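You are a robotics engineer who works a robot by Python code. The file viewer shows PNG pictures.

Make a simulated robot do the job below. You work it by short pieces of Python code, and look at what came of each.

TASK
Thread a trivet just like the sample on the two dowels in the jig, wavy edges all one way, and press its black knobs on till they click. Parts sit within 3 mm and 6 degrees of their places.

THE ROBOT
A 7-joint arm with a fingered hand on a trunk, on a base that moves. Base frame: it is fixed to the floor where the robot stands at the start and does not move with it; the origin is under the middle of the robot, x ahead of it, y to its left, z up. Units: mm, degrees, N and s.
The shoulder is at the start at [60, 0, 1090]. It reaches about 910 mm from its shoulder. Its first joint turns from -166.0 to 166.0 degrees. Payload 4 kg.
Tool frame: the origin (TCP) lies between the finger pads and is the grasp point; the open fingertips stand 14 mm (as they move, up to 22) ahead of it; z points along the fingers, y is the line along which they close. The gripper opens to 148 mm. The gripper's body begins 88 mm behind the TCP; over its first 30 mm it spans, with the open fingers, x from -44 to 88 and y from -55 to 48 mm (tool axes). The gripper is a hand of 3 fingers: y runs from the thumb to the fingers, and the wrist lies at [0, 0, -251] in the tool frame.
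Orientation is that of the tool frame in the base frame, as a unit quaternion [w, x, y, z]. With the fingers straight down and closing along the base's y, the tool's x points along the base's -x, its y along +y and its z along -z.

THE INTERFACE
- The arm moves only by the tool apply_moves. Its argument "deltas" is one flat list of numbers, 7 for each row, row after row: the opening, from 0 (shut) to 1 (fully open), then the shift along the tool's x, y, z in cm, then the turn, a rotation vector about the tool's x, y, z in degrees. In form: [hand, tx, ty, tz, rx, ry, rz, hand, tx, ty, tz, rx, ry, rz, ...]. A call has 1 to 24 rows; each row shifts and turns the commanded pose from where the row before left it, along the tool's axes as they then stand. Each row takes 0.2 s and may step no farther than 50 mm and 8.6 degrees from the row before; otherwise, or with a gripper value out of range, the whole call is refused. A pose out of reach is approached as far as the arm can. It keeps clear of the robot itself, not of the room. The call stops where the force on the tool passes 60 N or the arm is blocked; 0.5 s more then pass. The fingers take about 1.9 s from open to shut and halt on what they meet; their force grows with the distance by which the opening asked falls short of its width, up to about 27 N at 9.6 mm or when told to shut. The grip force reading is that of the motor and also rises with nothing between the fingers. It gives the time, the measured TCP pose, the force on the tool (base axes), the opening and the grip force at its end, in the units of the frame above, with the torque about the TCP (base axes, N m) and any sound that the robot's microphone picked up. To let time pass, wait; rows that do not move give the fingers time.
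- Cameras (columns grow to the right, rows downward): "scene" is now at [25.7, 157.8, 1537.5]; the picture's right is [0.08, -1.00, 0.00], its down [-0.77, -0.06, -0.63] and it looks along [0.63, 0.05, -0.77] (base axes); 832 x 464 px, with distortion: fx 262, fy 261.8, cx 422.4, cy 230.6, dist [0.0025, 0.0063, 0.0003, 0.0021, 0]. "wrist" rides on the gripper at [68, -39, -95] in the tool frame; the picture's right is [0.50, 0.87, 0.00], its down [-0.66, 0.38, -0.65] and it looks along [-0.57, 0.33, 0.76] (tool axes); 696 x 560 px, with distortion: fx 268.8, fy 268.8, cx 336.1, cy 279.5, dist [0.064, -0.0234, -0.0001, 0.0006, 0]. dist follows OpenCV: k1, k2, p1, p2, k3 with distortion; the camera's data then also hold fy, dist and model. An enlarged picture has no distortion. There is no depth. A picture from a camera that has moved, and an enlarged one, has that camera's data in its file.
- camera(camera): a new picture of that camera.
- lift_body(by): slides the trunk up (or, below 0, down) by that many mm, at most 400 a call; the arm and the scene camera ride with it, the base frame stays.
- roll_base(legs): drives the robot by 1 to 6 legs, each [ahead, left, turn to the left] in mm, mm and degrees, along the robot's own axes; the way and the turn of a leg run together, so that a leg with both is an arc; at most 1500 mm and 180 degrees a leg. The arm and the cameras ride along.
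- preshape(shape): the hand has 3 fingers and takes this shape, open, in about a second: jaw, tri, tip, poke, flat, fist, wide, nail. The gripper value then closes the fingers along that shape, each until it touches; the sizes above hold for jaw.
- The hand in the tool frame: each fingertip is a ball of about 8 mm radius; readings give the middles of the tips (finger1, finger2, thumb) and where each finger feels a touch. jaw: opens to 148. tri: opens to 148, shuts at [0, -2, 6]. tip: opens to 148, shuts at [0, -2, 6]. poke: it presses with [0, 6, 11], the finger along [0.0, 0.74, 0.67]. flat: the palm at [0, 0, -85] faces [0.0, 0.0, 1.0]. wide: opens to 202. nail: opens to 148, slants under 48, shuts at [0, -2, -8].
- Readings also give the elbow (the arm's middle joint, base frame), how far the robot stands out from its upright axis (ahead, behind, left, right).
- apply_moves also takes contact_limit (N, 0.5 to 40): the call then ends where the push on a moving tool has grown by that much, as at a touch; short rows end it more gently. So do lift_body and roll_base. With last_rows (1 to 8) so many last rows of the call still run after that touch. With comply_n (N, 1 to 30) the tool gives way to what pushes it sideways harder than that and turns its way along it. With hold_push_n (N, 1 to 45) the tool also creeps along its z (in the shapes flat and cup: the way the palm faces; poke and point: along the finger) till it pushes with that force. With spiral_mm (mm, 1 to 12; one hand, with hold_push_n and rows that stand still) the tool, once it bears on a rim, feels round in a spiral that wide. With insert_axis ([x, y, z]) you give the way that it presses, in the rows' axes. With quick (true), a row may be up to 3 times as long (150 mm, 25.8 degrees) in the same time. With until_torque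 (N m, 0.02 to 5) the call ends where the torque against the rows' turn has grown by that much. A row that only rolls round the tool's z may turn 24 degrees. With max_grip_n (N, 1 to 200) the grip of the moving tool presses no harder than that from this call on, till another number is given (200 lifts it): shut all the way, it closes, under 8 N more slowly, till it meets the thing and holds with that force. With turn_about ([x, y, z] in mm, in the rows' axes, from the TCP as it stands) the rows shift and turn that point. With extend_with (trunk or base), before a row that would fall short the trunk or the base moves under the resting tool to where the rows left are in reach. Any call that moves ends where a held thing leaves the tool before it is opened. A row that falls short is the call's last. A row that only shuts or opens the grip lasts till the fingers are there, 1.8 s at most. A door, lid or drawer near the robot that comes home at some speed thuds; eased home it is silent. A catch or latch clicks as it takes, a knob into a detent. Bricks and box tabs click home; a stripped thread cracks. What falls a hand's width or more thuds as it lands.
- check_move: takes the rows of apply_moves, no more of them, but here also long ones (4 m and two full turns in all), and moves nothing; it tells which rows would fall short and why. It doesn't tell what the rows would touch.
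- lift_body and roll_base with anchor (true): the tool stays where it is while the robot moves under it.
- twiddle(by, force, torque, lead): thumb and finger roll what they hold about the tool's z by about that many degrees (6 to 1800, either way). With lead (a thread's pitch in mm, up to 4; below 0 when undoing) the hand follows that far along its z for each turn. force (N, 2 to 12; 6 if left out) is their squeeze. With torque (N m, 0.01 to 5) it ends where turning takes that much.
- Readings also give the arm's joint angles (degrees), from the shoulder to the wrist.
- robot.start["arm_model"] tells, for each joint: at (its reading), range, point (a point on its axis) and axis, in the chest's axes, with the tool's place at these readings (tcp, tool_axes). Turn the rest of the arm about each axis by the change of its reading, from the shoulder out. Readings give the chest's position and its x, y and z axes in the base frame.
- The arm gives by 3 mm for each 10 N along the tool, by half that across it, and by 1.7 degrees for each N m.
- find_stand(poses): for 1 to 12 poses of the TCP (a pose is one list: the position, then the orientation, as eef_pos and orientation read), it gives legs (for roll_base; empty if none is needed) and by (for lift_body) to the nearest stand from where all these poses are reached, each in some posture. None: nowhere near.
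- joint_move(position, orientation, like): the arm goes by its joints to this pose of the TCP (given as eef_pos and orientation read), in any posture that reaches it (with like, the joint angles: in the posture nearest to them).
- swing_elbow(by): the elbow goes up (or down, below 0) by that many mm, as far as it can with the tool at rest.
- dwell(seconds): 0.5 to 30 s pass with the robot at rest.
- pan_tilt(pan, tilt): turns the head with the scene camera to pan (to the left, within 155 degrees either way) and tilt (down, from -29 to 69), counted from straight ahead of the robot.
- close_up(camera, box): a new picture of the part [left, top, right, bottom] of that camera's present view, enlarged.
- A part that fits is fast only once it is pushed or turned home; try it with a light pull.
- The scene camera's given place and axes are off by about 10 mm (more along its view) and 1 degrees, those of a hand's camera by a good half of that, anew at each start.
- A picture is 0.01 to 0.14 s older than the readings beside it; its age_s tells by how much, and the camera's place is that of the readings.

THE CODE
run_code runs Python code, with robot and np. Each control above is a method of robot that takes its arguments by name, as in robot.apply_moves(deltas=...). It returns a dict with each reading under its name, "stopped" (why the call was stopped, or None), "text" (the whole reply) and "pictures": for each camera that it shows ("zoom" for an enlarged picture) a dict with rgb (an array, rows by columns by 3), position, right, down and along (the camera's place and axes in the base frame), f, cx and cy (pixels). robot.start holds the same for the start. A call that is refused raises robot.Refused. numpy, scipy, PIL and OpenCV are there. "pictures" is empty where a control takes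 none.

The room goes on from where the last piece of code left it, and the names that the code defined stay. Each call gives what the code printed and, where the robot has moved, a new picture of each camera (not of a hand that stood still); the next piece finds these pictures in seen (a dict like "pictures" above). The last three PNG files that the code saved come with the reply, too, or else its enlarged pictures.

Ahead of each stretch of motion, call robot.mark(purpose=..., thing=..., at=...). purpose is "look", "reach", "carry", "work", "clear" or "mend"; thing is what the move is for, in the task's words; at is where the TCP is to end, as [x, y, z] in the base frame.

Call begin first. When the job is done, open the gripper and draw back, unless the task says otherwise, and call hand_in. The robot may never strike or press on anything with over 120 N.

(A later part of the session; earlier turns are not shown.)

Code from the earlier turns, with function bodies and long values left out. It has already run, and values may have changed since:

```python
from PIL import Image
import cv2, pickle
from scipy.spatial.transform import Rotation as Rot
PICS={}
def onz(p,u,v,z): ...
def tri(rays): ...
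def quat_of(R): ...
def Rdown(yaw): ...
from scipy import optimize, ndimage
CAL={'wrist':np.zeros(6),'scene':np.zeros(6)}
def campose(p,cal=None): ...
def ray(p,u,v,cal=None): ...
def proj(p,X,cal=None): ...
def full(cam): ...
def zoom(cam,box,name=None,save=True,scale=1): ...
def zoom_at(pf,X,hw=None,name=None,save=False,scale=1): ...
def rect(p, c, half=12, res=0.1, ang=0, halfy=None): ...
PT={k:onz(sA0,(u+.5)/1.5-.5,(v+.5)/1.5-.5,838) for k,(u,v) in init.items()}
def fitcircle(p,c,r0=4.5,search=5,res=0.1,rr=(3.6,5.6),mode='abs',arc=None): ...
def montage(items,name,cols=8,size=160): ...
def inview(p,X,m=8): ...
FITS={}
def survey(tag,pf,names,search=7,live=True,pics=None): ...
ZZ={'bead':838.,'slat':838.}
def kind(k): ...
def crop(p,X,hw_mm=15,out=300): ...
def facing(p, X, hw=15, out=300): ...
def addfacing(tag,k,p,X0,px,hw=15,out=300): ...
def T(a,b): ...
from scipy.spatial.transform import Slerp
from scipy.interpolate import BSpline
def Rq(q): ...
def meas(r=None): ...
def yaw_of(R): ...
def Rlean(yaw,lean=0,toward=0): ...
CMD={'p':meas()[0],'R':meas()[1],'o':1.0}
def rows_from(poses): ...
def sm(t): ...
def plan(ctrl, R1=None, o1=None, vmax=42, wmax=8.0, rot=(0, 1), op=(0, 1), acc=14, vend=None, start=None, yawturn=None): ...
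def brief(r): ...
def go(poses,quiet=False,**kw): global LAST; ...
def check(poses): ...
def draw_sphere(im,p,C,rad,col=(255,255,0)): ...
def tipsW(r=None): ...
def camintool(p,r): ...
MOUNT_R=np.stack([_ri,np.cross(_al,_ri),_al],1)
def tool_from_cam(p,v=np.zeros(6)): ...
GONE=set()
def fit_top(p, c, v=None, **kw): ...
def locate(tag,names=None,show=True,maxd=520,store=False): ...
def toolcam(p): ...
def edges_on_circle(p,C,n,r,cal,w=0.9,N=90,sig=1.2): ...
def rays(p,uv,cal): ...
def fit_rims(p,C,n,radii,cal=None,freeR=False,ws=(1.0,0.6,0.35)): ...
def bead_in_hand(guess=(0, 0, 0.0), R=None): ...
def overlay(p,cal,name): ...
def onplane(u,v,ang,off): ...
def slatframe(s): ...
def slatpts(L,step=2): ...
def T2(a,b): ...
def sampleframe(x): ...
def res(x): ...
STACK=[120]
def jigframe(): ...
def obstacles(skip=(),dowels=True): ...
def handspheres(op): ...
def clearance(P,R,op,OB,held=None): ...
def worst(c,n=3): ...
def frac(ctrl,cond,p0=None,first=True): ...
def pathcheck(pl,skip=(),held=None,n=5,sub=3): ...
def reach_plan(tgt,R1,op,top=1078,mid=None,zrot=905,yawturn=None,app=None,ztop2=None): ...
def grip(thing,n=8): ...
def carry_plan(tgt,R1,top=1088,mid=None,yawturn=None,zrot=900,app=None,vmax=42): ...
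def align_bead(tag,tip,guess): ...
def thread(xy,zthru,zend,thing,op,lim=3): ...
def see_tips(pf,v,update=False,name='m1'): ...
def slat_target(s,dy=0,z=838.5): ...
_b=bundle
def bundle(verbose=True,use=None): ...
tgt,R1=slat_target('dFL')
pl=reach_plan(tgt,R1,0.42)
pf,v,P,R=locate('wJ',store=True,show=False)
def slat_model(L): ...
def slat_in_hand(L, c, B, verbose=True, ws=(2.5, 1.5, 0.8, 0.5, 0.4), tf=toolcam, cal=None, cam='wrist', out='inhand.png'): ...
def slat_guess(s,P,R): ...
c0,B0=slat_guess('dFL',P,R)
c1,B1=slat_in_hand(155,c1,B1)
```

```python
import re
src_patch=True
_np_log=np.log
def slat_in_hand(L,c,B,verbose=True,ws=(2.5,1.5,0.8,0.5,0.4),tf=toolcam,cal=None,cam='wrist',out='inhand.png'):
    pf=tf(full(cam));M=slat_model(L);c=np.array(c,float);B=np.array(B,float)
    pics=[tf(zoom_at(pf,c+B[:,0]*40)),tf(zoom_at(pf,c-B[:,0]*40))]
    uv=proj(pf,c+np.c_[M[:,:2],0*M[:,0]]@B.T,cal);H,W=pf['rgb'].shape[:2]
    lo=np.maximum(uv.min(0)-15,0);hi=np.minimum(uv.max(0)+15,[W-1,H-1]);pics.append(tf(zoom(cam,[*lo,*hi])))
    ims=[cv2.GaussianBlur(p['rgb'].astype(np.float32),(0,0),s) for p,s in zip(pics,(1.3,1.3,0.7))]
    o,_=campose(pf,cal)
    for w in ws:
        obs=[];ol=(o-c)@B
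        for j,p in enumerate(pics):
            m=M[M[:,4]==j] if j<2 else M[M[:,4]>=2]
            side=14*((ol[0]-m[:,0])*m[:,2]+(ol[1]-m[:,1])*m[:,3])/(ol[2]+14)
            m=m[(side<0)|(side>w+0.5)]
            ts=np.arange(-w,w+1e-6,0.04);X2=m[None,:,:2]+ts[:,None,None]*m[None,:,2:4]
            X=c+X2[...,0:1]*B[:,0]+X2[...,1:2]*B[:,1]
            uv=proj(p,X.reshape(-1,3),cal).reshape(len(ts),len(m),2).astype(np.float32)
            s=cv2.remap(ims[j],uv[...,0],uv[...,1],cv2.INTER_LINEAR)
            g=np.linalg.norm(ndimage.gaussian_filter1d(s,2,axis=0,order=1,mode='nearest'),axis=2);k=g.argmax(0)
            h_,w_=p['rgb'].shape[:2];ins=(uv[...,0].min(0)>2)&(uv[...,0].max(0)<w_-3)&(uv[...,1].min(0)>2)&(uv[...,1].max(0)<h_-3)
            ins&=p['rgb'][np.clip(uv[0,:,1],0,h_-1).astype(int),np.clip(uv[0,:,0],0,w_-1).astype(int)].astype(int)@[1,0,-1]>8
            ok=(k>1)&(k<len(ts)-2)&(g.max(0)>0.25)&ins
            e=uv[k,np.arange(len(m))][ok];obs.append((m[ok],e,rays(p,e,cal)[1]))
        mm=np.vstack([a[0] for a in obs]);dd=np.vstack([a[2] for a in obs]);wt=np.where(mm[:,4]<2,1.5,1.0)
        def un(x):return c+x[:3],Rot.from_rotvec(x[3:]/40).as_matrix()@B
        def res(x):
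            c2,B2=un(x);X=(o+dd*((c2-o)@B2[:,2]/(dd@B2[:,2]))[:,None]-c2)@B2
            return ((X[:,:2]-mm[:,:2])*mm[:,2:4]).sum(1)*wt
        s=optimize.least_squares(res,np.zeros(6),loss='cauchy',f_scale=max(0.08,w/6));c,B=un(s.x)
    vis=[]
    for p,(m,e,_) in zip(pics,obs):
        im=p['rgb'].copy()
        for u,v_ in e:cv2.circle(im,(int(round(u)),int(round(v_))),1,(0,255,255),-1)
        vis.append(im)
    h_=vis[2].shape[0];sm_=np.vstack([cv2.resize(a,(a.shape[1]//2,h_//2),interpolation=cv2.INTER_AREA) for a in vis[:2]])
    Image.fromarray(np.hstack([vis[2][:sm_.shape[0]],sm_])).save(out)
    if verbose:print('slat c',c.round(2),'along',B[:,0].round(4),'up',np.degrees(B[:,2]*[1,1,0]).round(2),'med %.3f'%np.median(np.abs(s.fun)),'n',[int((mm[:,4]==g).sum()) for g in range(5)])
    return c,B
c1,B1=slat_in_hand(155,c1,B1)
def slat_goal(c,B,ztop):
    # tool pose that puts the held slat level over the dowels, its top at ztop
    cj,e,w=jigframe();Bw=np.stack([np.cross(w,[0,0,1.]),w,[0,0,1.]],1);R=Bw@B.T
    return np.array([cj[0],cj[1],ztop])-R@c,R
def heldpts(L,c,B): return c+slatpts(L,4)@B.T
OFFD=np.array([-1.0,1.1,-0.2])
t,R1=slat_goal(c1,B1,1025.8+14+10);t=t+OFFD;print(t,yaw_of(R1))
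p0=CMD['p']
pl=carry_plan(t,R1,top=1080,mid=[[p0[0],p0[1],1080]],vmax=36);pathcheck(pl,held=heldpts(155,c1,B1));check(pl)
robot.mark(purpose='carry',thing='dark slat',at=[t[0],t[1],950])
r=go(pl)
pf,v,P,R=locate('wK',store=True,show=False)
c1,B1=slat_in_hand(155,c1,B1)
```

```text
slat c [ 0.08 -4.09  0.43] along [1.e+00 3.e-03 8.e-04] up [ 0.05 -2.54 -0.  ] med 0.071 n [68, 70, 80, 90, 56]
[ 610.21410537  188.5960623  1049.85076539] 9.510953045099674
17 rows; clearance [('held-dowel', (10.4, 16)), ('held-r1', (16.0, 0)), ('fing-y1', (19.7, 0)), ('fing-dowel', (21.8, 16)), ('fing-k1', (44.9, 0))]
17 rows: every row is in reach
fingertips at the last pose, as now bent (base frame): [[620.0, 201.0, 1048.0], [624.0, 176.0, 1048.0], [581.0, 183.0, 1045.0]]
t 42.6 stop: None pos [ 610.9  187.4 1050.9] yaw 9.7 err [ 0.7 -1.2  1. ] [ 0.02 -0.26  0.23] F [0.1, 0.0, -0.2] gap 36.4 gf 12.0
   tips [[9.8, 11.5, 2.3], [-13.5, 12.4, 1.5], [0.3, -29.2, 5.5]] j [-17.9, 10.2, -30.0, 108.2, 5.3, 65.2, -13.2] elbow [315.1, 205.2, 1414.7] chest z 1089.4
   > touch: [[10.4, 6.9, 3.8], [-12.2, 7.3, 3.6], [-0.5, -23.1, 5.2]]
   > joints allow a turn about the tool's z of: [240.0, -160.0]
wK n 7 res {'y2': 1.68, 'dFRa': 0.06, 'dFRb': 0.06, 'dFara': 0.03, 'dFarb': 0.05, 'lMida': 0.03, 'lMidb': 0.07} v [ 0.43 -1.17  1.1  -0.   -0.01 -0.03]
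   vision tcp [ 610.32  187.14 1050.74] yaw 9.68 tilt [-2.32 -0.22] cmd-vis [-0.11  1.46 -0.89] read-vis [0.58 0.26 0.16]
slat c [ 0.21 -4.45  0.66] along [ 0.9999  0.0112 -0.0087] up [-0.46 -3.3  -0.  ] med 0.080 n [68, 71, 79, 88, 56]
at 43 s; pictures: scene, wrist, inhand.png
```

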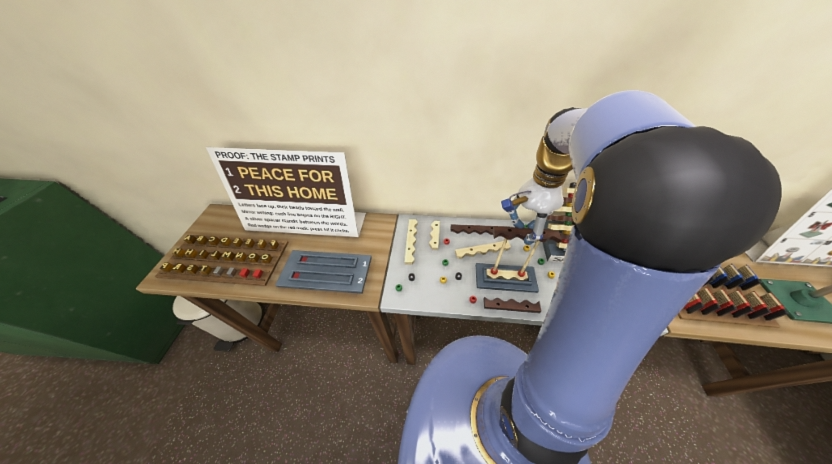

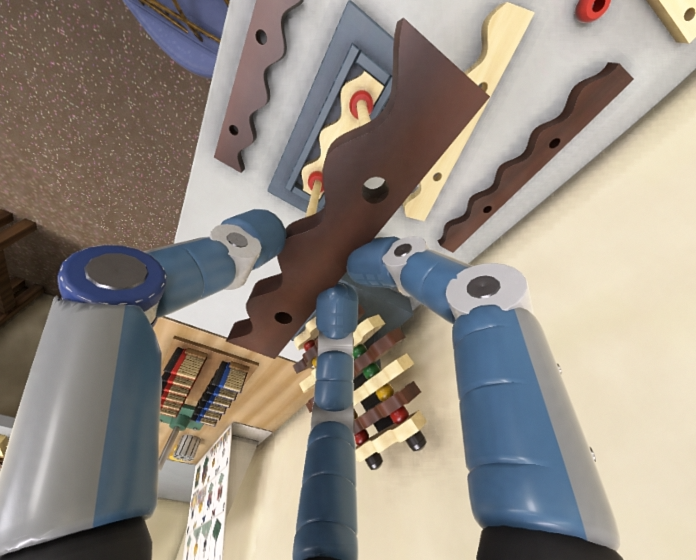

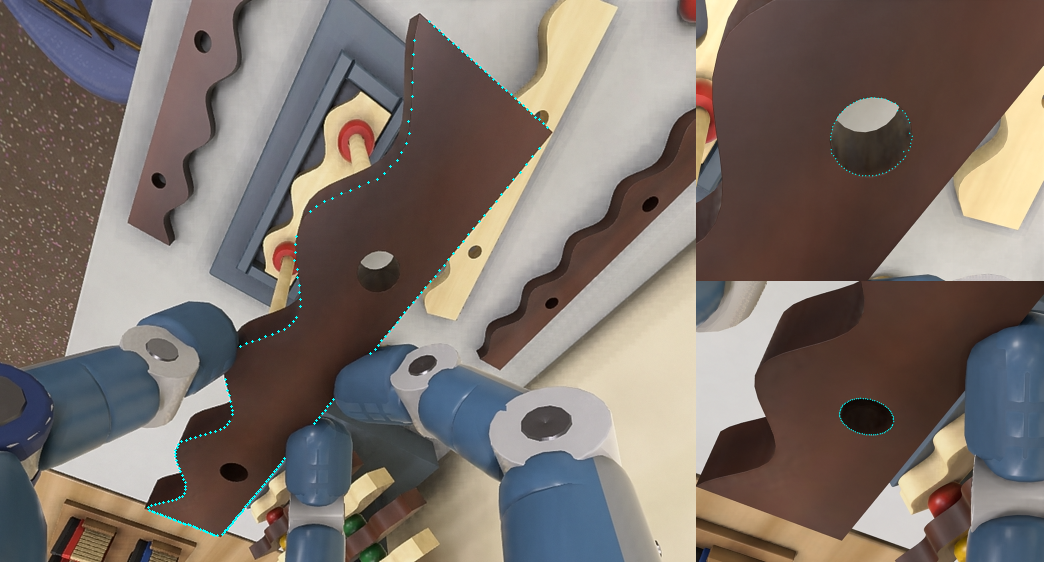

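```python
REF={'slat':(pf,v.copy())}
def unbias(B,deg=0.8):
    return Rot.from_rotvec(B[:,0]*np.radians(deg)).as_matrix()@B if False else Rot.from_rotvec(np.array([1.,0,0])*np.radians(-deg)).as_matrix()@B
def slat_report(P,R,c,B):
    Bw=R@B;cw=P+R@c;cj,e,w=jigframe()
    for k,sg in(('tipL',1),('tipR',-1)):
        s=np.sign(Bw[:,0]@e)*sg;h=cw+Bw[:,0]*40*s-Bw[:,2]*14
        print('  ',k,'tip - hole bottom',(PT[k]-h).round(2))
    print('   slat tilt (x,y)',np.degrees(Bw[:2,2]).round(2))
def slat_correct(P,R,c,B,ztop,relax=0.5):
    tp,tR=slat_goal(c,B,ztop)
    off=CMD['p']-P;off=off+(OFFD-off)*relax
    return tp+off,tR@R.T@CMD['R']
Bu=unbias(B1);print(np.degrees(Bu[:,2]*[1,1,0]).round(2))
slat_report(P,R,c1,Bu)
t,R1=slat_correct(P,R,c1,Bu,1025.8+14+3)
r=go(plan([t],R1,vmax=6,acc=3))
pf,v,P,R=locate('wL',store=False,show=False)
c1,B1=slat_in_hand(155,c1,B1);Bu=unbias(B1);slat_report(P,R,c1,Bu)
zoom('scene',[470,195,570,270],'g',scale=1.3);
```

```text
[-0.46 -4.1  -0.  ]
   tipL tip - hole bottom [  0.66   0.02 -10.87]
   tipR tip - hole bottom [  1.1    0.15 -10.03]
   slat tilt (x,y) [-1.65 -0.92]
t 43.6 stop: None pos [ 610.6  188.3 1042.1] yaw 9.6 err [-0.5 -0.5 -0.5] [ 0.06 -0.11 -0.17] F [-0.2, -0.1, -0.3] gap 36.4 gf 11.9
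   tips [[9.8, 11.5, 2.3], [-13.5, 12.4, 1.5], [0.3, -29.2, 5.5]] j [-17.8, 12.3, -29.8, 107.3, 5.2, 66.1, -12.9] elbow [322.9, 209.0, 1413.9] chest z 1089.4
   > touch: [[9.3, 6.8, 4.2], [-12.9, 6.9, 3.9], [-0.1, -23.8, 5.4]]
   > joints allow a turn about the tool's z of: [240.0, -160.0]
wL n 8 res {'g3': 1.61, 'g4': 0.62, 'dFRa': 0.07, 'dFRb': 0.02, 'dFara': 0.02, 'dFarb': 0.08, 'lMida': 0.05, 'lMidb': 0.04} v [ 0.13 -1.52  0.72 -0.07 -0.01  0.01]
   vision tcp [ 610.8   187.45 1043.  ] yaw 9.62 tilt [-4.07 -1.28] cmd-vis [ 0.26  1.3  -0.41] read-vis [-0.2   0.85 -0.9 ]
slat c [ 0.21 -4.4   0.65] along [ 0.9999  0.012  -0.0089] up [-0.47 -3.42 -0.  ] med 0.082 n [67, 71, 78, 87, 56]
   tipL tip - hole bottom [ 0.5  -0.06 -2.73]
   tipR tip - hole bottom [ 1.03  0.09 -2.96]
   slat tilt (x,y) [-0.01  0.11]
at 44 s; pictures: scene, wrist, inhand.png, g.png
```

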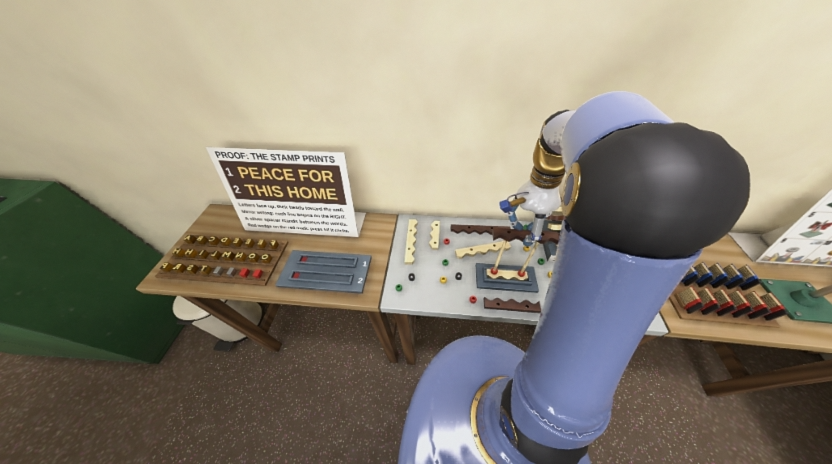

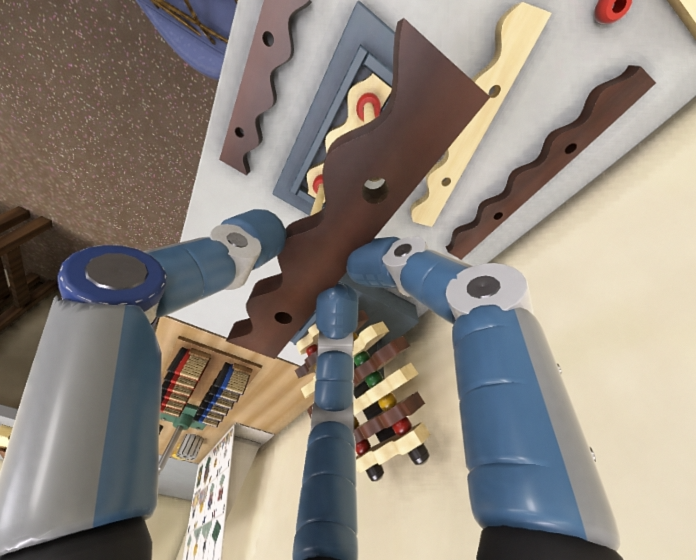

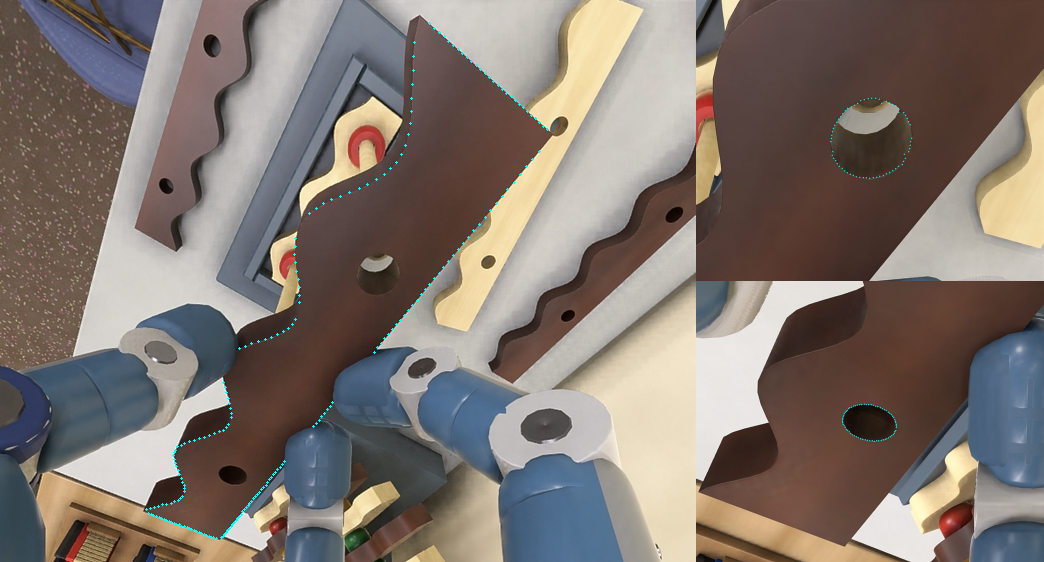

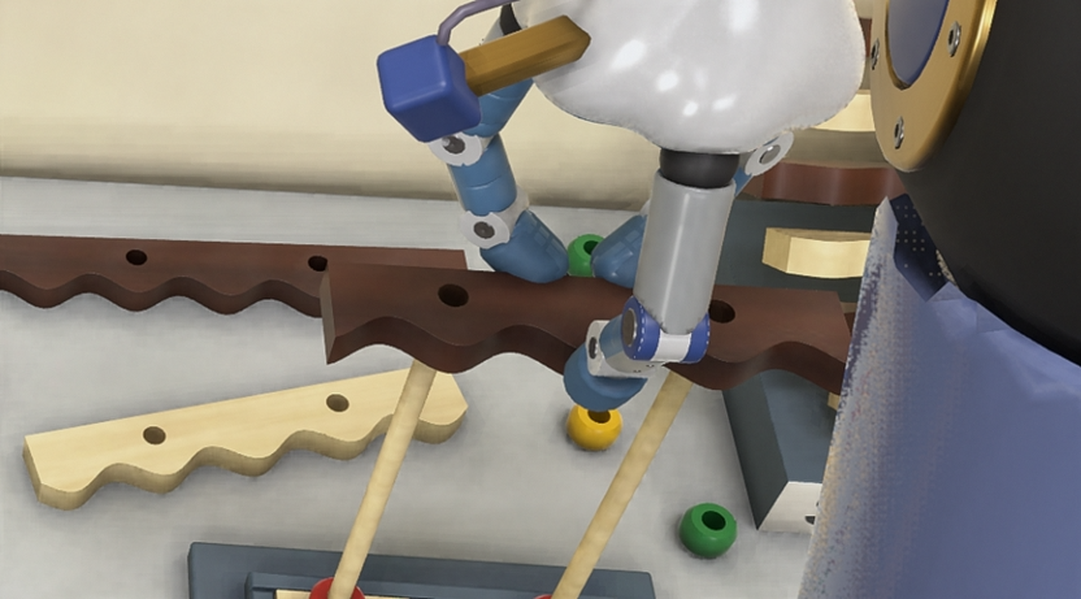

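```python
def thread2(t,R1,zthru,zend,thing,op,lim=3,vmax=14):
    z0=CMD['p'][2];nrow=int(np.ceil((z0-zthru)/5))
    robot.mark(purpose='carry',thing=thing,at=[t[0],t[1],zend])
    zs=np.r_[z0-2,np.linspace(z0-2,zthru,nrow+1)[1:]]
    r=go([(np.array([t[0],t[1],z]),R1,0.0) for z in zs],quiet=True,contact_limit=lim)
    if r['stopped'] or 'a touch' in r['text'] or np.linalg.norm(r['force'])>2.8:
        print('TOUCH');brief(r);return False
    print('through: F',r['force'],'z',r['eef_pos'][2])
    if zend<zthru-0.5:
        r=go(plan([[t[0],t[1],zend]],vmax=vmax,acc=5),quiet=True)
        print('down: F',r['force'],'pos',r['eef_pos'],r['stopped'])
        if r['stopped'] or np.linalg.norm(r['force'])>4:brief(r);return False
    if op is not None:
        robot.mark(purpose='clear',thing=thing,at=list(CMD['p']))
        r=go([(CMD['p'],CMD['R'],op)])
    return True
t,R1=slat_correct(P,R,c1,Bu,1025.8+14+3,relax=0.3)
print((t-CMD['p']).round(2))
ok=thread2(t,R1,1020,949,'dark slat',0.42,lim=4,vmax=12)
zoom('scene',[465,215,565,290],'g',scale=1.3);
```

```text
[ 0.38 -0.04  0.19]
through: F [-0.4, -0.7, -0.4] z 1019.2
down: F [-0.4, 0.9, -0.5] pos [611.6, 189.7, 948.3] None
t 48.7 stop: None pos [611.9 189.5 948.8] yaw 10.1 err [ 0.5  0.8 -0.2] [-0.04 -0.11 -0.07] F [0.6, 0.2, 0.2] gap 62.1 gf 0.1
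   tips [[33.4, 18.6, 6.0], [-33.3, 19.9, 5.5], [-0.1, -39.3, 5.8]] j [-17.0, 21.3, -29.9, 114.8, 11.6, 51.2, -18.6] elbow [367.6, 233.8, 1393.3] chest z 1089.9
   > mean force: [0.09, 0.1, 0.01]
   > joints allow a turn about the tool's z of: [240.0, -170.0]
at 49 s; pictures: scene, wrist, g.png
```

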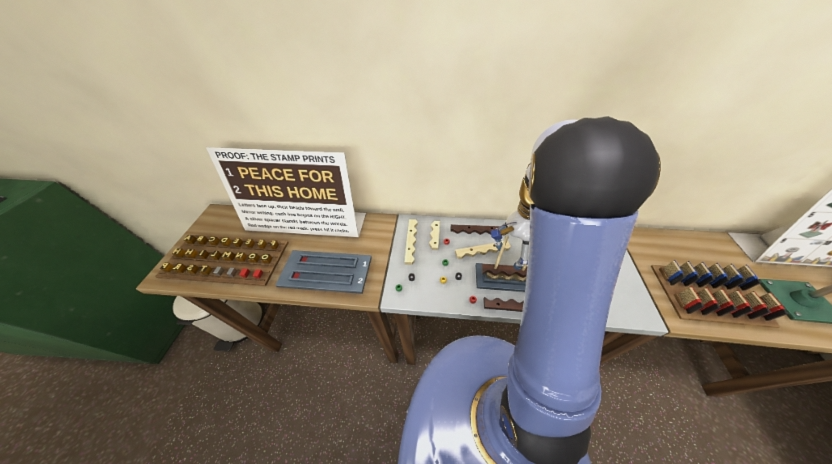

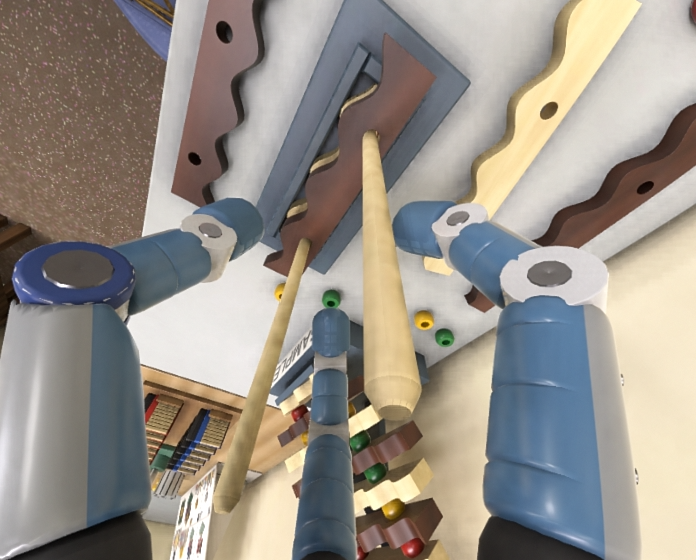

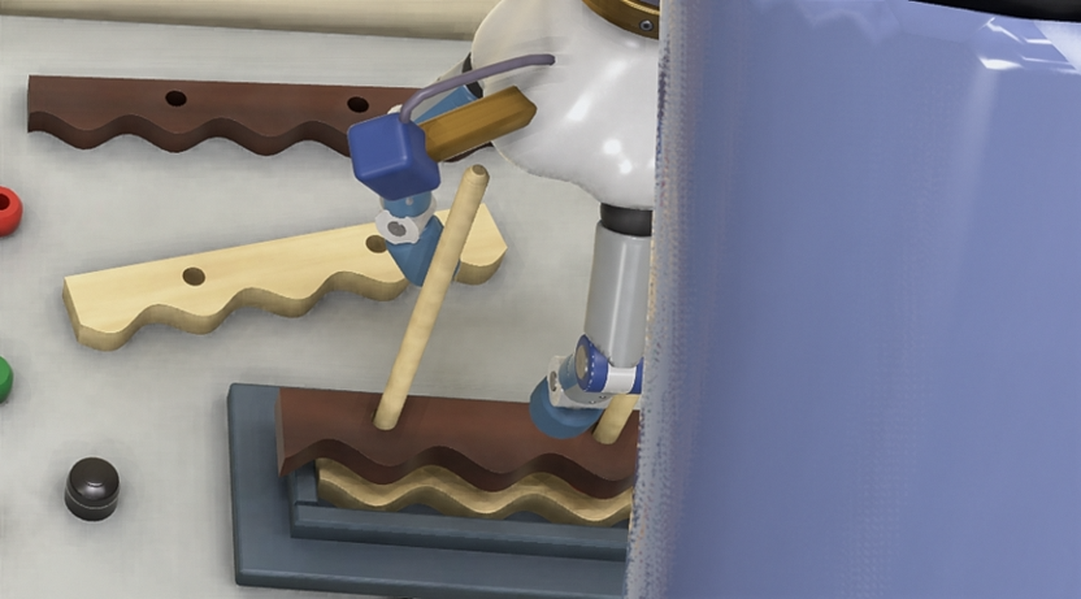

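```python
STACK.append(155)
pf,v,P,R=locate('wM',store=False,show=False)
cj,e,w=jigframe();Bw=np.stack([np.cross(w,[0,0,1.]),w,[0,0,1.]],1)
def stack_check(L,z,v):
    cj,e,w=jigframe();Bw=np.stack([np.cross(w,[0,0,1.]),w,[0,0,1.]],1)
    c,B=slat_in_hand(L,[cj[0],cj[1],z],Bw,tf=lambda p:p,cal={'wrist':CAL['wrist']+v},out='stack.png');return c,B
stack_check(155,875,v)
def bead_pose(k,yaw,lean,toward,op=0.2,low=1.8):
    R=Rlean(yaw,lean,toward);r=8+74*op
    tips=np.array([[r*np.cos(a),r*np.sin(a),6] for a in np.radians([30,150,270])])@R.T
    cen=R@[0,0,6.];z=822.5+8+low-tips[:,2].min()
    return np.array([PT[k][0]-cen[0],PT[k][1]-cen[1],z]),R,tips[:,2]+z-822.5
def search(k,skip=(),op=0.19,leans=(0,6,10,14,18,22,26),yaws=range(-100,171,10),tows=range(60,250,15)):
    OB=obstacles([k]+list(skip))
    for lean in leans:
        best=[]
        for tw in (tows if lean else [0]):
            for yaw in yaws:
                P,R,h=bead_pose(k,yaw,lean,tw,op);c=clearance(P,R,op,OB);best.append((min(c.values()),yaw,tw,worst(c,2),h.round(1).tolist()))
        best.sort(key=lambda b:-b[0]);print(k,lean,[b[1:] for b in best[:2]])
search('y3');search('y4');search('g3',leans=(0,6,10,14));search('g4',['y3','dFar'])
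```

```text
wM n 7 res {'g3': 0.03, 'g4': 0.02, 'y3': 0.05, 'dFRa': 0.02, 'dFRb': 0.03, 'dFara': 0.01, 'lMida': 0.03} v [ 1.14 -0.12 -0.15 -0.15  0.02  0.06]
   vision tcp [611.63 187.97 949.8 ] yaw 10.13 tilt [-4.06 -1.24] cmd-vis [-0.19  0.74 -0.8 ] read-vis [ 0.27  1.53 -1.  ]
slat c [607.25 187.55 879.08] along [-0.1634  0.9865  0.0091] up [-9.26 -2.05  0.  ] med 0.193 n [50, 60, 72, 96, 48]
y3 0 [(0, 0, [('palm-sample', -15.3), ('fing-box', -0.6)], [9.8, 9.8, 9.8]), (10, 0, [('palm-sample', -15.5), ('fing-box', 2.3)], [9.8, 9.8, 9.8])]
y3 6 [(0, 90, [('palm-sample', -4.4), ('fing-box', 4.2)], [9.8, 13.8, 11.8]), (0, 105, [('palm-sample', -4.7), ('fing-sample', 3.2)], [9.8, 13.7, 10.8])]
y3 10 [(0, 90, [('palm-sample', 2.1), ('fing-sample', 5.8)], [9.8, 16.4, 13.1]), (0, 105, [('palm-sample', 1.6), ('fing-sample', 2.6)], [9.8, 16.2, 11.5])]
y3 14 [(0, 90, [('fing-dFar', 6.4), ('fing-y4', 7.2)], [9.8, 19.0, 14.4]), (0, 105, [('fing-y4', 4.3), ('fing-sample', 5.4)], [9.8, 18.7, 12.2])]
y3 18 [(-10, 90, [('fing-sample', 8.1), ('fing-y4', 8.9)], [9.8, 21.4, 13.8]), (110, 90, [('palm-sample', 5.3), ('fing-sample', 8.1)], [13.8, 9.8, 21.4])]
y3 22 [(110, 90, [('fing-dFar', 8.4), ('fing-y4', 9.5)], [14.7, 9.8, 23.9]), (-10, 90, [('wall', 8.0), ('fing-dFar', 8.4)], [9.8, 23.9, 14.7])]
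y3 26 [(100, 90, [('fing-g4', 9.6), ('wall', 9.7)], [12.7, 9.8, 25.5]), (-60, 150, [('fing-g4', 9.0), ('palm-sample', 9.7)], [26.5, 18.2, 9.8])]
y4 0 [(40, 0, [('palm-sample', -1.6), ('fing-sample', 3.8)], [9.8, 9.8, 9.8]), (50, 0, [('palm-sample', -3.0), ('fing-y3', 5.4)], [9.8, 9.8, 9.8])]
y4 6 [(40, 150, [('fing-lMid', 7.5), ('palm-sample', 9.0)], [9.8, 13.6, 10.5]), (40, 165, [('palm-sample', 7.5), ('fing-sample', 8.0)], [10.1, 13.4, 9.8])]
y4 10 [(-40, 135, [('fing-box', 10.4), ('fing-y3', 10.7)], [15.2, 15.8, 9.8]), (-50, 150, [('fing-y3', 10.1), ('palm-sample', 11.5)], [16.3, 14.1, 9.8])]
y4 14 [(-50, 150, [('fing-y3', 12.7), ('fing-box', 13.5)], [18.9, 15.7, 9.8]), (-60, 150, [('fing-lMid', 12.7), ('fing-g3', 12.7)], [19.0, 14.4, 9.8])]
y4 18 [(-50, 150, [('fing-y3', 14.6), ('fing-box', 14.9)], [21.4, 17.4, 9.8]), (-40, 135, [('fing-y3', 14.3), ('fing-box', 14.6)], [19.5, 20.5, 9.8])]
y4 22 [(-20, 120, [('fing-box', 16.8), ('fing-sample', 16.8)], [14.7, 23.9, 9.8]), (100, 120, [('fing-box', 16.8), ('fing-sample', 16.8)], [9.8, 14.7, 23.9])]
y4 26 [(-20, 120, [('fing-y3', 18.1), ('fing-sample', 18.7)], [15.5, 26.3, 9.8]), (100, 120, [('fing-y3', 18.1), ('fing-sample', 18.7)], [9.8, 15.5, 26.3])]
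g3 0 [(70, 0, [('fing-jig', 2.1), ('fing-box', 5.1)], [9.8, 9.8, 9.8]), (60, 0, [('fing-box', 2.1), ('fing-sample', 2.8)], [9.8, 9.8, 9.8])]
g3 6 [(60, 105, [('fing-box', 5.0), ('fing-jig', 5.1)], [9.8, 12.6, 13.7]), (60, 120, [('fing-jig', 4.9), ('fing-box', 4.9)], [9.8, 13.3, 13.3])]
g3 10 [(60, 75, [('fing-jig', 5.4), ('fing-box', 6.0)], [9.8, 11.5, 16.2]), (60, 90, [('fing-jig', 5.0), ('fing-box', 6.3)], [9.8, 13.1, 16.4])]
g3 14 [(60, 60, [('fing-jig', 5.9), ('palm-sample', 6.1)], [9.8, 9.8, 17.8]), (60, 75, [('fing-jig', 5.3), ('fing-box', 7.0)], [9.8, 12.2, 18.7])]
g4 0 [(10, 0, [('wall', -11.8), ('palm-sample', -10.4)], [9.8, 9.8, 9.8]), (110, 0, [('cam-sample', -15.6), ('wall', -15.5)], [9.8, 9.8, 9.8])]
g4 6 [(10, 105, [('palm-sample', -11.0), ('wall', -10.9)], [9.8, 13.8, 11.5]), (0, 150, [('palm-sample', -12.1), ('wall', -10.6)], [11.8, 13.8, 9.8])]
g4 10 [(10, 120, [('palm-sample', -7.6), ('wall', -6.0)], [9.8, 16.0, 11.0]), (0, 150, [('palm-sample', -8.5), ('wall', -5.6)], [13.1, 16.4, 9.8])]
g4 14 [(10, 120, [('wall', -3.6), ('palm-sample', -2.3)], [9.8, 18.5, 11.4]), (0, 150, [('palm-sample', -5.0), ('fing-box', -1.8)], [14.4, 19.0, 9.8])]
g4 18 [(10, 135, [('palm-sample', -0.3), ('fing-box', 4.3)], [10.8, 20.5, 9.8]), (10, 120, [('wall', -1.6), ('palm-sample', 3.4)], [9.8, 20.9, 11.9])]
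g4 22 [(10, 135, [('palm-sample', 4.9), ('fing-box', 7.1)], [11.0, 22.8, 9.8]), (0, 135, [('wall', 1.9), ('fing-box', 4.7)], [13.5, 23.6, 9.8])]
g4 26 [(10, 135, [('wall', 9.9), ('fing-box', 10.0)], [11.3, 25.0, 9.8]), (20, 135, [('palm-sample', 5.3), ('wall', 6.8)], [9.8, 25.0, 11.3])]
at 49 s; pictures: stack.png
```

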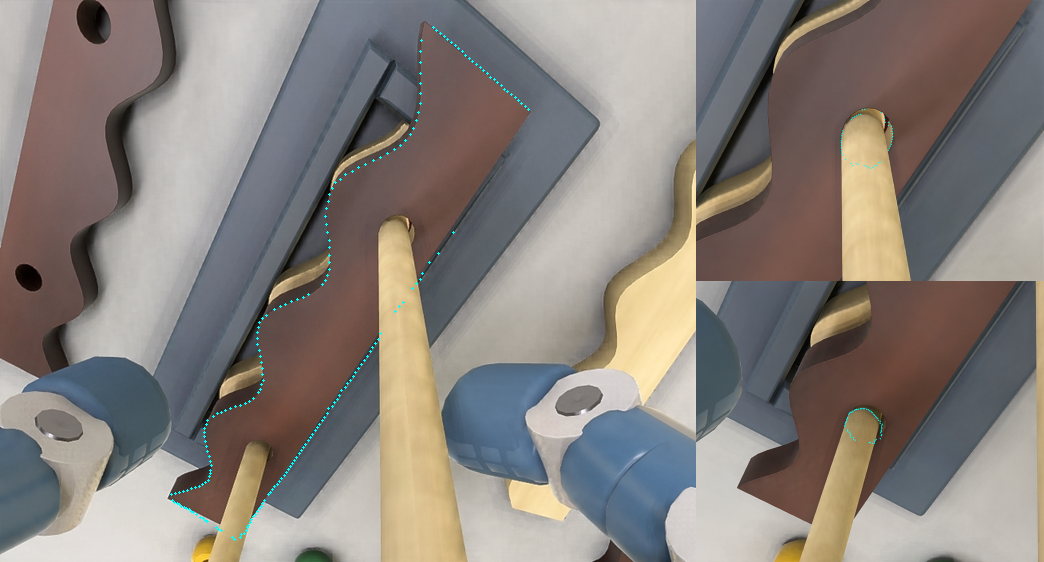

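```python
def unit(elev_from_vertical,toward):
    a,b=np.radians([elev_from_vertical,toward]);return np.array([np.sin(a)*np.cos(b),np.sin(a)*np.sin(b),np.cos(a)])
OFF=np.array([-0.3,0.7,-0.1])
P1,R1,h=bead_pose('y4',40,7,150,0.2,low=1.6);print(P1,h)
tgt=P1+OFF;app=unit(9,125)
pl=reach_plan(tgt,R1,0.2,app=app/app[2],zrot=1010,top=1082)
pathcheck(pl,['y4'],n=7);check(pl)
print(np.array([x[0] for x in pl]).round(0).tolist())
```

```text
[732.17925656 125.3769154  839.84134008] [ 9.6        14.1224707  10.43571881]
15 rows; clearance [('fing-sample', (5.3, 11)), ('fing-lMid', (6.7, 14)), ('cam-dowel', (8.9, 11)), ('fing-g3', (9.0, 14)), ('palm-sample', (10.6, 14)), ('fing-dowel', (11.4, 3)), ('palm-dowel', (11.5, 0))]
15 rows: every row is in reach
fingertips at the last pose, as now bent (base frame): [[726.0, 162.0, 832.0], [769.0, 112.0, 839.0], [703.0, 99.0, 833.0]]
[[611.0, 189.0, 958.0], [611.0, 189.0, 981.0], [611.0, 189.0, 1017.0], [613.0, 188.0, 1058.0], [644.0, 178.0, 1077.0], [676.0, 167.0, 1073.0], [701.0, 157.0, 1050.0], [715.0, 149.0, 1013.0], [720.0, 143.0, 972.0], [723.0, 138.0, 933.0], [726.0, 134.0, 901.0], [729.0, 131.0, 876.0], [730.0, 128.0, 857.0], [731.0, 127.0, 845.0], [732.0, 126.0, 840.0]]
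at 49 s; pictures: scene, wrist
```

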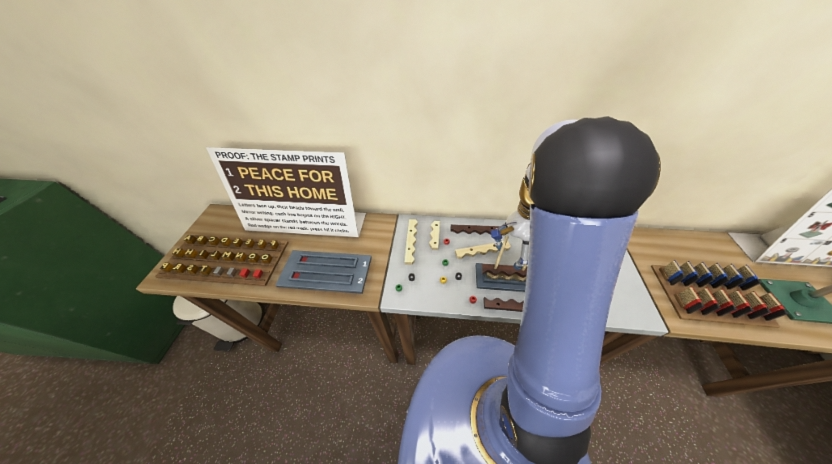

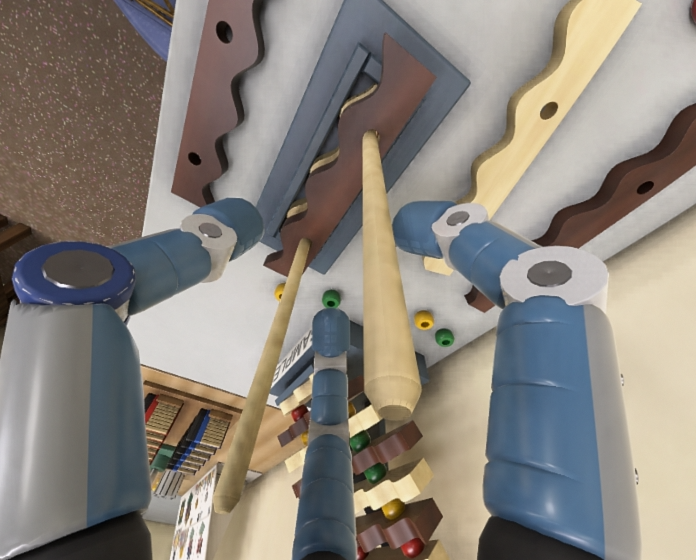

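```python
def lagged(pl,start=None,tau=0.09,sub=8):
    p0,R0,o0=start or (CMD['p'],CMD['R'],CMD['o'])
    X=np.array([np.r_[p0,0,0,0,o0]]+[np.r_[q,0,0,0,o] for q,Q,o in pl]);
    # accumulate the turn so that large yaws filter well
    Rs=[R0]+[Q for _,Q,_ in pl];n=len(X);T=np.arange(1,(n+1)*sub)/sub
    U=np.stack([np.interp(T,np.arange(n),X[:,j]) for j in range(7)],1);U[:,3]=np.minimum(T,n-1)
    a=0.2/sub/tau;a=1-np.exp(-a);y1=X[0].copy();y2=X[0].copy();out=[]
    sl=Slerp(np.arange(n),Rot.from_matrix(np.array(Rs)))
    for i,u in enumerate(U):
        y1+=a*(u-y1);y2+=a*(y1-y2)
        if i%3==2:out.append((y2[:3].copy(),sl(y2[3]).as_matrix(),y2[6]))
    return out
def pathmin(pl,OB,held=None,lag=True,start=None):
    best={}
    for tag,seq in (('',lagged(pl,start,1e-3)),)+((('~',lagged(pl,start)),) if lag else ()):
        for p,R,o in seq:
            for k,d in clearance(p-OFF,R,max(o,0.1),OB,held).items():
                if d<best.get(k,(1e9,))[0]:best[k]=(round(float(d),1),tag+'z%d'%p[2])
    return best
def pathcheck(pl,skip=(),held=None,n=6):
    best=pathmin(pl,obstacles(skip),held)
    print(len(pl),'rows; clearance',[(k,)+best[k] for k in sorted(best,key=lambda k:best[k][0])[:n]]);return best
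def plan(ctrl,R1=None,o1=None,vmax=42,wmax=8.0,rot=(0,1),op=(0,1),acc=14,vend=None,start=None,yawturn=None,vcap=None):
    p0,R0,o0=start or (CMD['p'],CMD['R'],CMD['o'])
    R1=R0 if R1 is None else R1;o1=o0 if o1 is None else o1
    C=np.array([p0]+[np.array(c,float) for c in ctrl]);k=min(2,len(C)-1)
    kn=np.concatenate([np.zeros(k),np.linspace(0,1,len(C)-k+1),np.ones(k)])
    P=BSpline(kn,C,k)(np.linspace(0,1,600))
    L=np.concatenate([[0],np.cumsum(np.linalg.norm(np.diff(P,axis=0),axis=1))]);s=L/max(L[-1],1e-9)
    if L[-1]<1e-6:s=np.linspace(0,1,600)
    g=np.clip((s-rot[0])/(rot[1]-rot[0]),0,1);g=0.5*g+0.5*sm(g)
    if yawturn is None:
        rv=Rot.from_matrix(R1@R0.T).as_rotvec();Rf=lambda x:Rot.from_rotvec(rv*x).as_matrix()@R0;ang=np.degrees(np.linalg.norm(rv))
    else:
        Z=lambda x:Rot.from_rotvec([0,0,np.radians(yawturn*x)]).as_matrix()
        rv=Rot.from_matrix(R1@(Z(1)@R0).T).as_rotvec();Rf=lambda x:Rot.from_rotvec(rv*x).as_matrix()@Z(x)@R0;ang=np.hypot(yawturn,np.degrees(np.linalg.norm(rv)))
    ds=np.maximum(np.diff(L),1e-9)
    v=np.minimum(vmax,wmax*ds/np.maximum(np.diff(g)*ang,1e-12))
    if vcap is not None:v=np.minimum(v,vcap((P[1:]+P[:-1])/2))
    mid=(L[1:]+L[:-1])/2
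    v=np.minimum(v,np.sqrt(2*acc*mid+4));v=np.minimum(v,np.sqrt(2*(vend or acc)*(L[-1]-mid)+4))
    for i in range(1,len(v)):v[i]=min(v[i],np.sqrt(v[i-1]**2+2*acc*ds[i]))
    for i in range(len(v)-2,-1,-1):v[i]=min(v[i],np.sqrt(v[i+1]**2+2*acc*ds[i]))
    T=np.concatenate([[0],np.cumsum(ds/v)]);N=max(1,int(np.ceil(T[-1])))
    out=[]
    for i in range(1,N+1):
        t=T[-1]*i/N;q=np.array([np.interp(t,T,P[:,j]) for j in range(3)]);si=np.interp(t,T,s)
        out.append((q,Rf(np.interp(t,T,g)),o0+(o1-o0)*np.clip((si-op[0])/(op[1]-op[0]),0,1)))
    return out
def slowright(P): return np.where((P[:,0]>660)&(P[:,1]<215)&(P[:,2]<1050),24.,42.)
def reach_plan(tgt,R1,op,top=1084,mid=None,zrot=905,yawturn=None,app=None,ztop2=None,via=None,vcap=None):
    p0=CMD['p'];tgt=np.array(tgt,float);app=np.array([0,0,1.]) if app is None else np.array(app,float)
    ctrl=[]
    if p0[2]<1005:ctrl.append([p0[0],p0[1],1014])
    ctrl+=[[p0[0],p0[1],top]]+(mid or [])+(via or [tgt+app*((ztop2 or top-10)-tgt[2]),tgt+app*55])+[tgt]
    a=frac(ctrl,lambda P:P[:,2]>min(1048,top-10));b=frac(ctrl,lambda P:P[:,2]>zrot,first=False)
    return plan(ctrl,R1,op,rot=(a,b),op=(a,a+(b-a)*0.6),vend=7,yawturn=yawturn,vcap=vcap)
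OB=obstacles(['y4']);res_=[]
for yaw,lean,tw in [(40,7,150),(35,8,140),(30,8,130),(-40,9,135),(80,9,135)]:
  P1,R1,h=bead_pose('y4',yaw,lean,tw,0.19,low=1.6)
  for el,az in [(8,150),(10,140),(12,120),(12,140),(12,160),(14,100),(16,110)]:
    a=unit(el,az);pl=reach_plan(P1+OFF,R1,0.19,app=a/a[2],zrot=1010,vcap=slowright);b=pathmin(pl,OB);res_.append((min(x[0] for x in b.values()),yaw,lean,tw,el,az,[(k,)+b[k] for k in sorted(b,key=lambda k:b[k][0])[:3]]))
res_.sort(key=lambda x:-x[0])
for x in res_[:8]:print(x)
```

```text
(9.0, -40, 9, 135, 10, 140, [('palm-dowel', 9.0, '~z949'), ('fing-sample', 9.3, 'z853'), ('fing-box', 9.8, 'z841')])
(9.0, -40, 9, 135, 12, 120, [('palm-dowel', 9.0, '~z949'), ('fing-box', 9.8, 'z841'), ('fing-sample', 9.9, '~z850')])
(9.0, -40, 9, 135, 12, 140, [('palm-dowel', 9.0, '~z949'), ('fing-sample', 9.7, 'z853'), ('fing-box', 9.8, 'z841')])
(9.0, -40, 9, 135, 12, 160, [('palm-dowel', 9.0, '~z949'), ('fing-sample', 9.3, 'z853'), ('fing-box', 9.8, 'z841')])
(9.0, -40, 9, 135, 14, 100, [('palm-dowel', 9.0, '~z949'), ('fing-box', 9.8, 'z841'), ('palm-sample', 10.0, 'z841')])
(9.0, -40, 9, 135, 16, 110, [('palm-dowel', 9.0, '~z949'), ('fing-box', 9.8, 'z841'), ('palm-sample', 10.0, 'z841')])
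(8.8, -40, 9, 135, 8, 150, [('fing-sample', 8.8, 'z853'), ('palm-dowel', 9.0, '~z949'), ('fing-box', 9.8, 'z841')])
(7.1, 40, 7, 150, 12, 120, [('fing-lMid', 7.1, 'z839'), ('fing-sample', 7.6, '~z876'), ('palm-dowel', 9.0, '~z949')])
at 49 s; pictures: none, as the robot has not moved
```

```python
P1,R1,h=bead_pose('y4',40,7,150,0.19,low=1.6);a=unit(12,120);APP=a/a[2]
pl=reach_plan(P1+OFF,R1,0.19,app=APP,zrot=1010,vcap=slowright)
robot.mark(purpose='reach',thing='yellow bead',at=list(P1))
r=go(pl)
pf,v,P,R=locate('wN',store=True,show=False)
print('tcp - wanted',(P-P1).round(2),'tips over table',[round((P+R@np.array(t_))[2]-822.5,1) for t_ in r['fingertips']])
zoom('scene',[490,185,590,260],'g',scale=1.3);
```

```text
t 52.7 stop: None pos [733.3 125.6 838.4] yaw 40.1 err [ 1.4 -0.5 -1.3] [-0.03  0.12 -0.  ] F [0.3, 0.0, -0.1] gap 27.2 gf 0.1
   tips [[18.1, 10.5, 6.8], [-19.1, 10.7, 6.0], [0.1, -21.8, 6.7]] j [0.9, 43.2, -19.0, 99.7, 17.8, 33.7, -58.0] elbow [478.8, 208.3, 1311.7] chest z 1089.3
   > joints allow a turn about the tool's z of: [260.0, -170.0]
wN n 6 res {'g3': 0.03, 'g4': 0.03, 'y3': 0.01, 'y4': 0.03, 'dFarb': 0.01, 'lMidb': 0.01} v [ 0.37 -0.13  0.82 -0.02  0.02  0.08]
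   vision tcp [734.26 125.14 839.43] yaw 40.13 tilt [ 5.86 -3.41] cmd-vis [-2.38  0.94  0.25] read-vis [-0.96  0.46 -1.03]
tcp - wanted [ 2.08 -0.24 -0.35] tips over table [np.float64(8.6), np.float64(13.5), np.float64(9.4)]
at 53 s; pictures: scene, wrist, g.png
```

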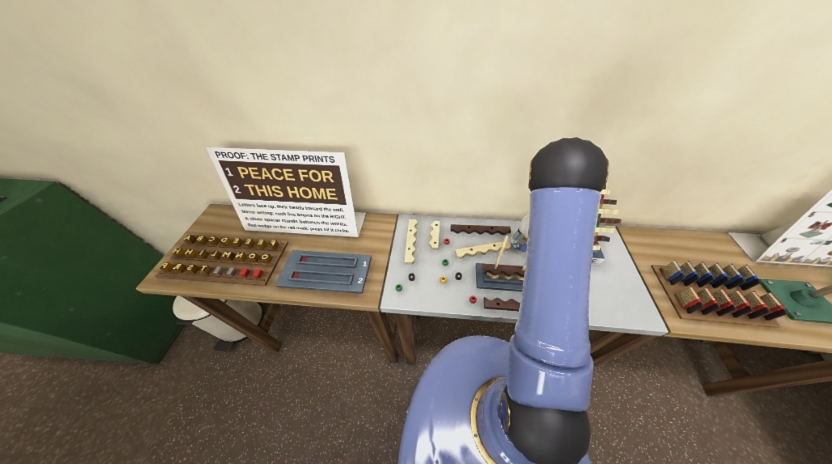

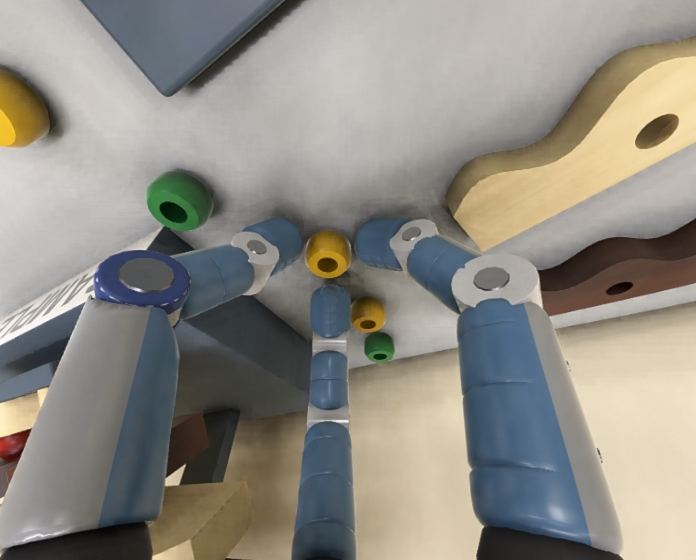

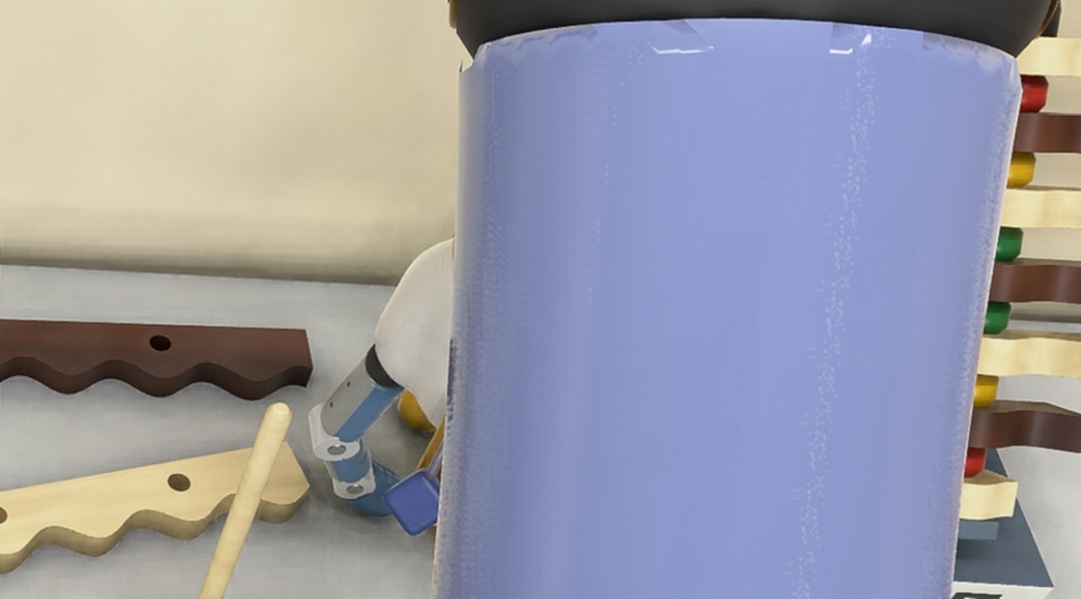

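```python
def grip(thing,n=8,shift=None,extra=0):
    p=CMD['p']+(0 if shift is None else np.array(shift))
    robot.mark(purpose='reach',thing=thing,at=list(p))
    rows=([(p,CMD['R'],CMD['o'])] if shift is not None else [])+[(p,CMD['R'],0.0)]*(1+extra)
    return go(rows,max_grip_n=n)
r=grip('yellow bead',8,[-1.3,0,0]);GONE.add('y4')
C,n=bead_in_hand((0,0,2),CMD['R'])
```

```text
t 54.2 stop: None pos [730.6 125.3 839.5] yaw 40.1 err [ 0.  -0.8 -0.2] [ 0.18  0.02 -0.04] F [-0.4, -0.2, -0.3] gap 17.0 gf 8.5
   tips [[14.3, 7.9, 4.5], [-14.3, 7.9, 4.7], [-0.1, -14.3, 5.7]] j [1.0, 42.9, -18.9, 100.2, 17.8, 33.4, -58.1] elbow [481.0, 206.8, 1313.1] chest z 1089.3
   > touch: [[8.3, 6.9, 5.6], [-8.4, 5.6, 4.6], [-1.2, -8.7, 6.4]]
   > joints allow a turn about the tool's z of: [260.0, -170.0]
bead top in tool [-0.27  1.21  1.98] tilt [ 0.3 -0.5 -0. ] med 0.026
at 54 s; pictures: scene, wrist, inhand.png
```

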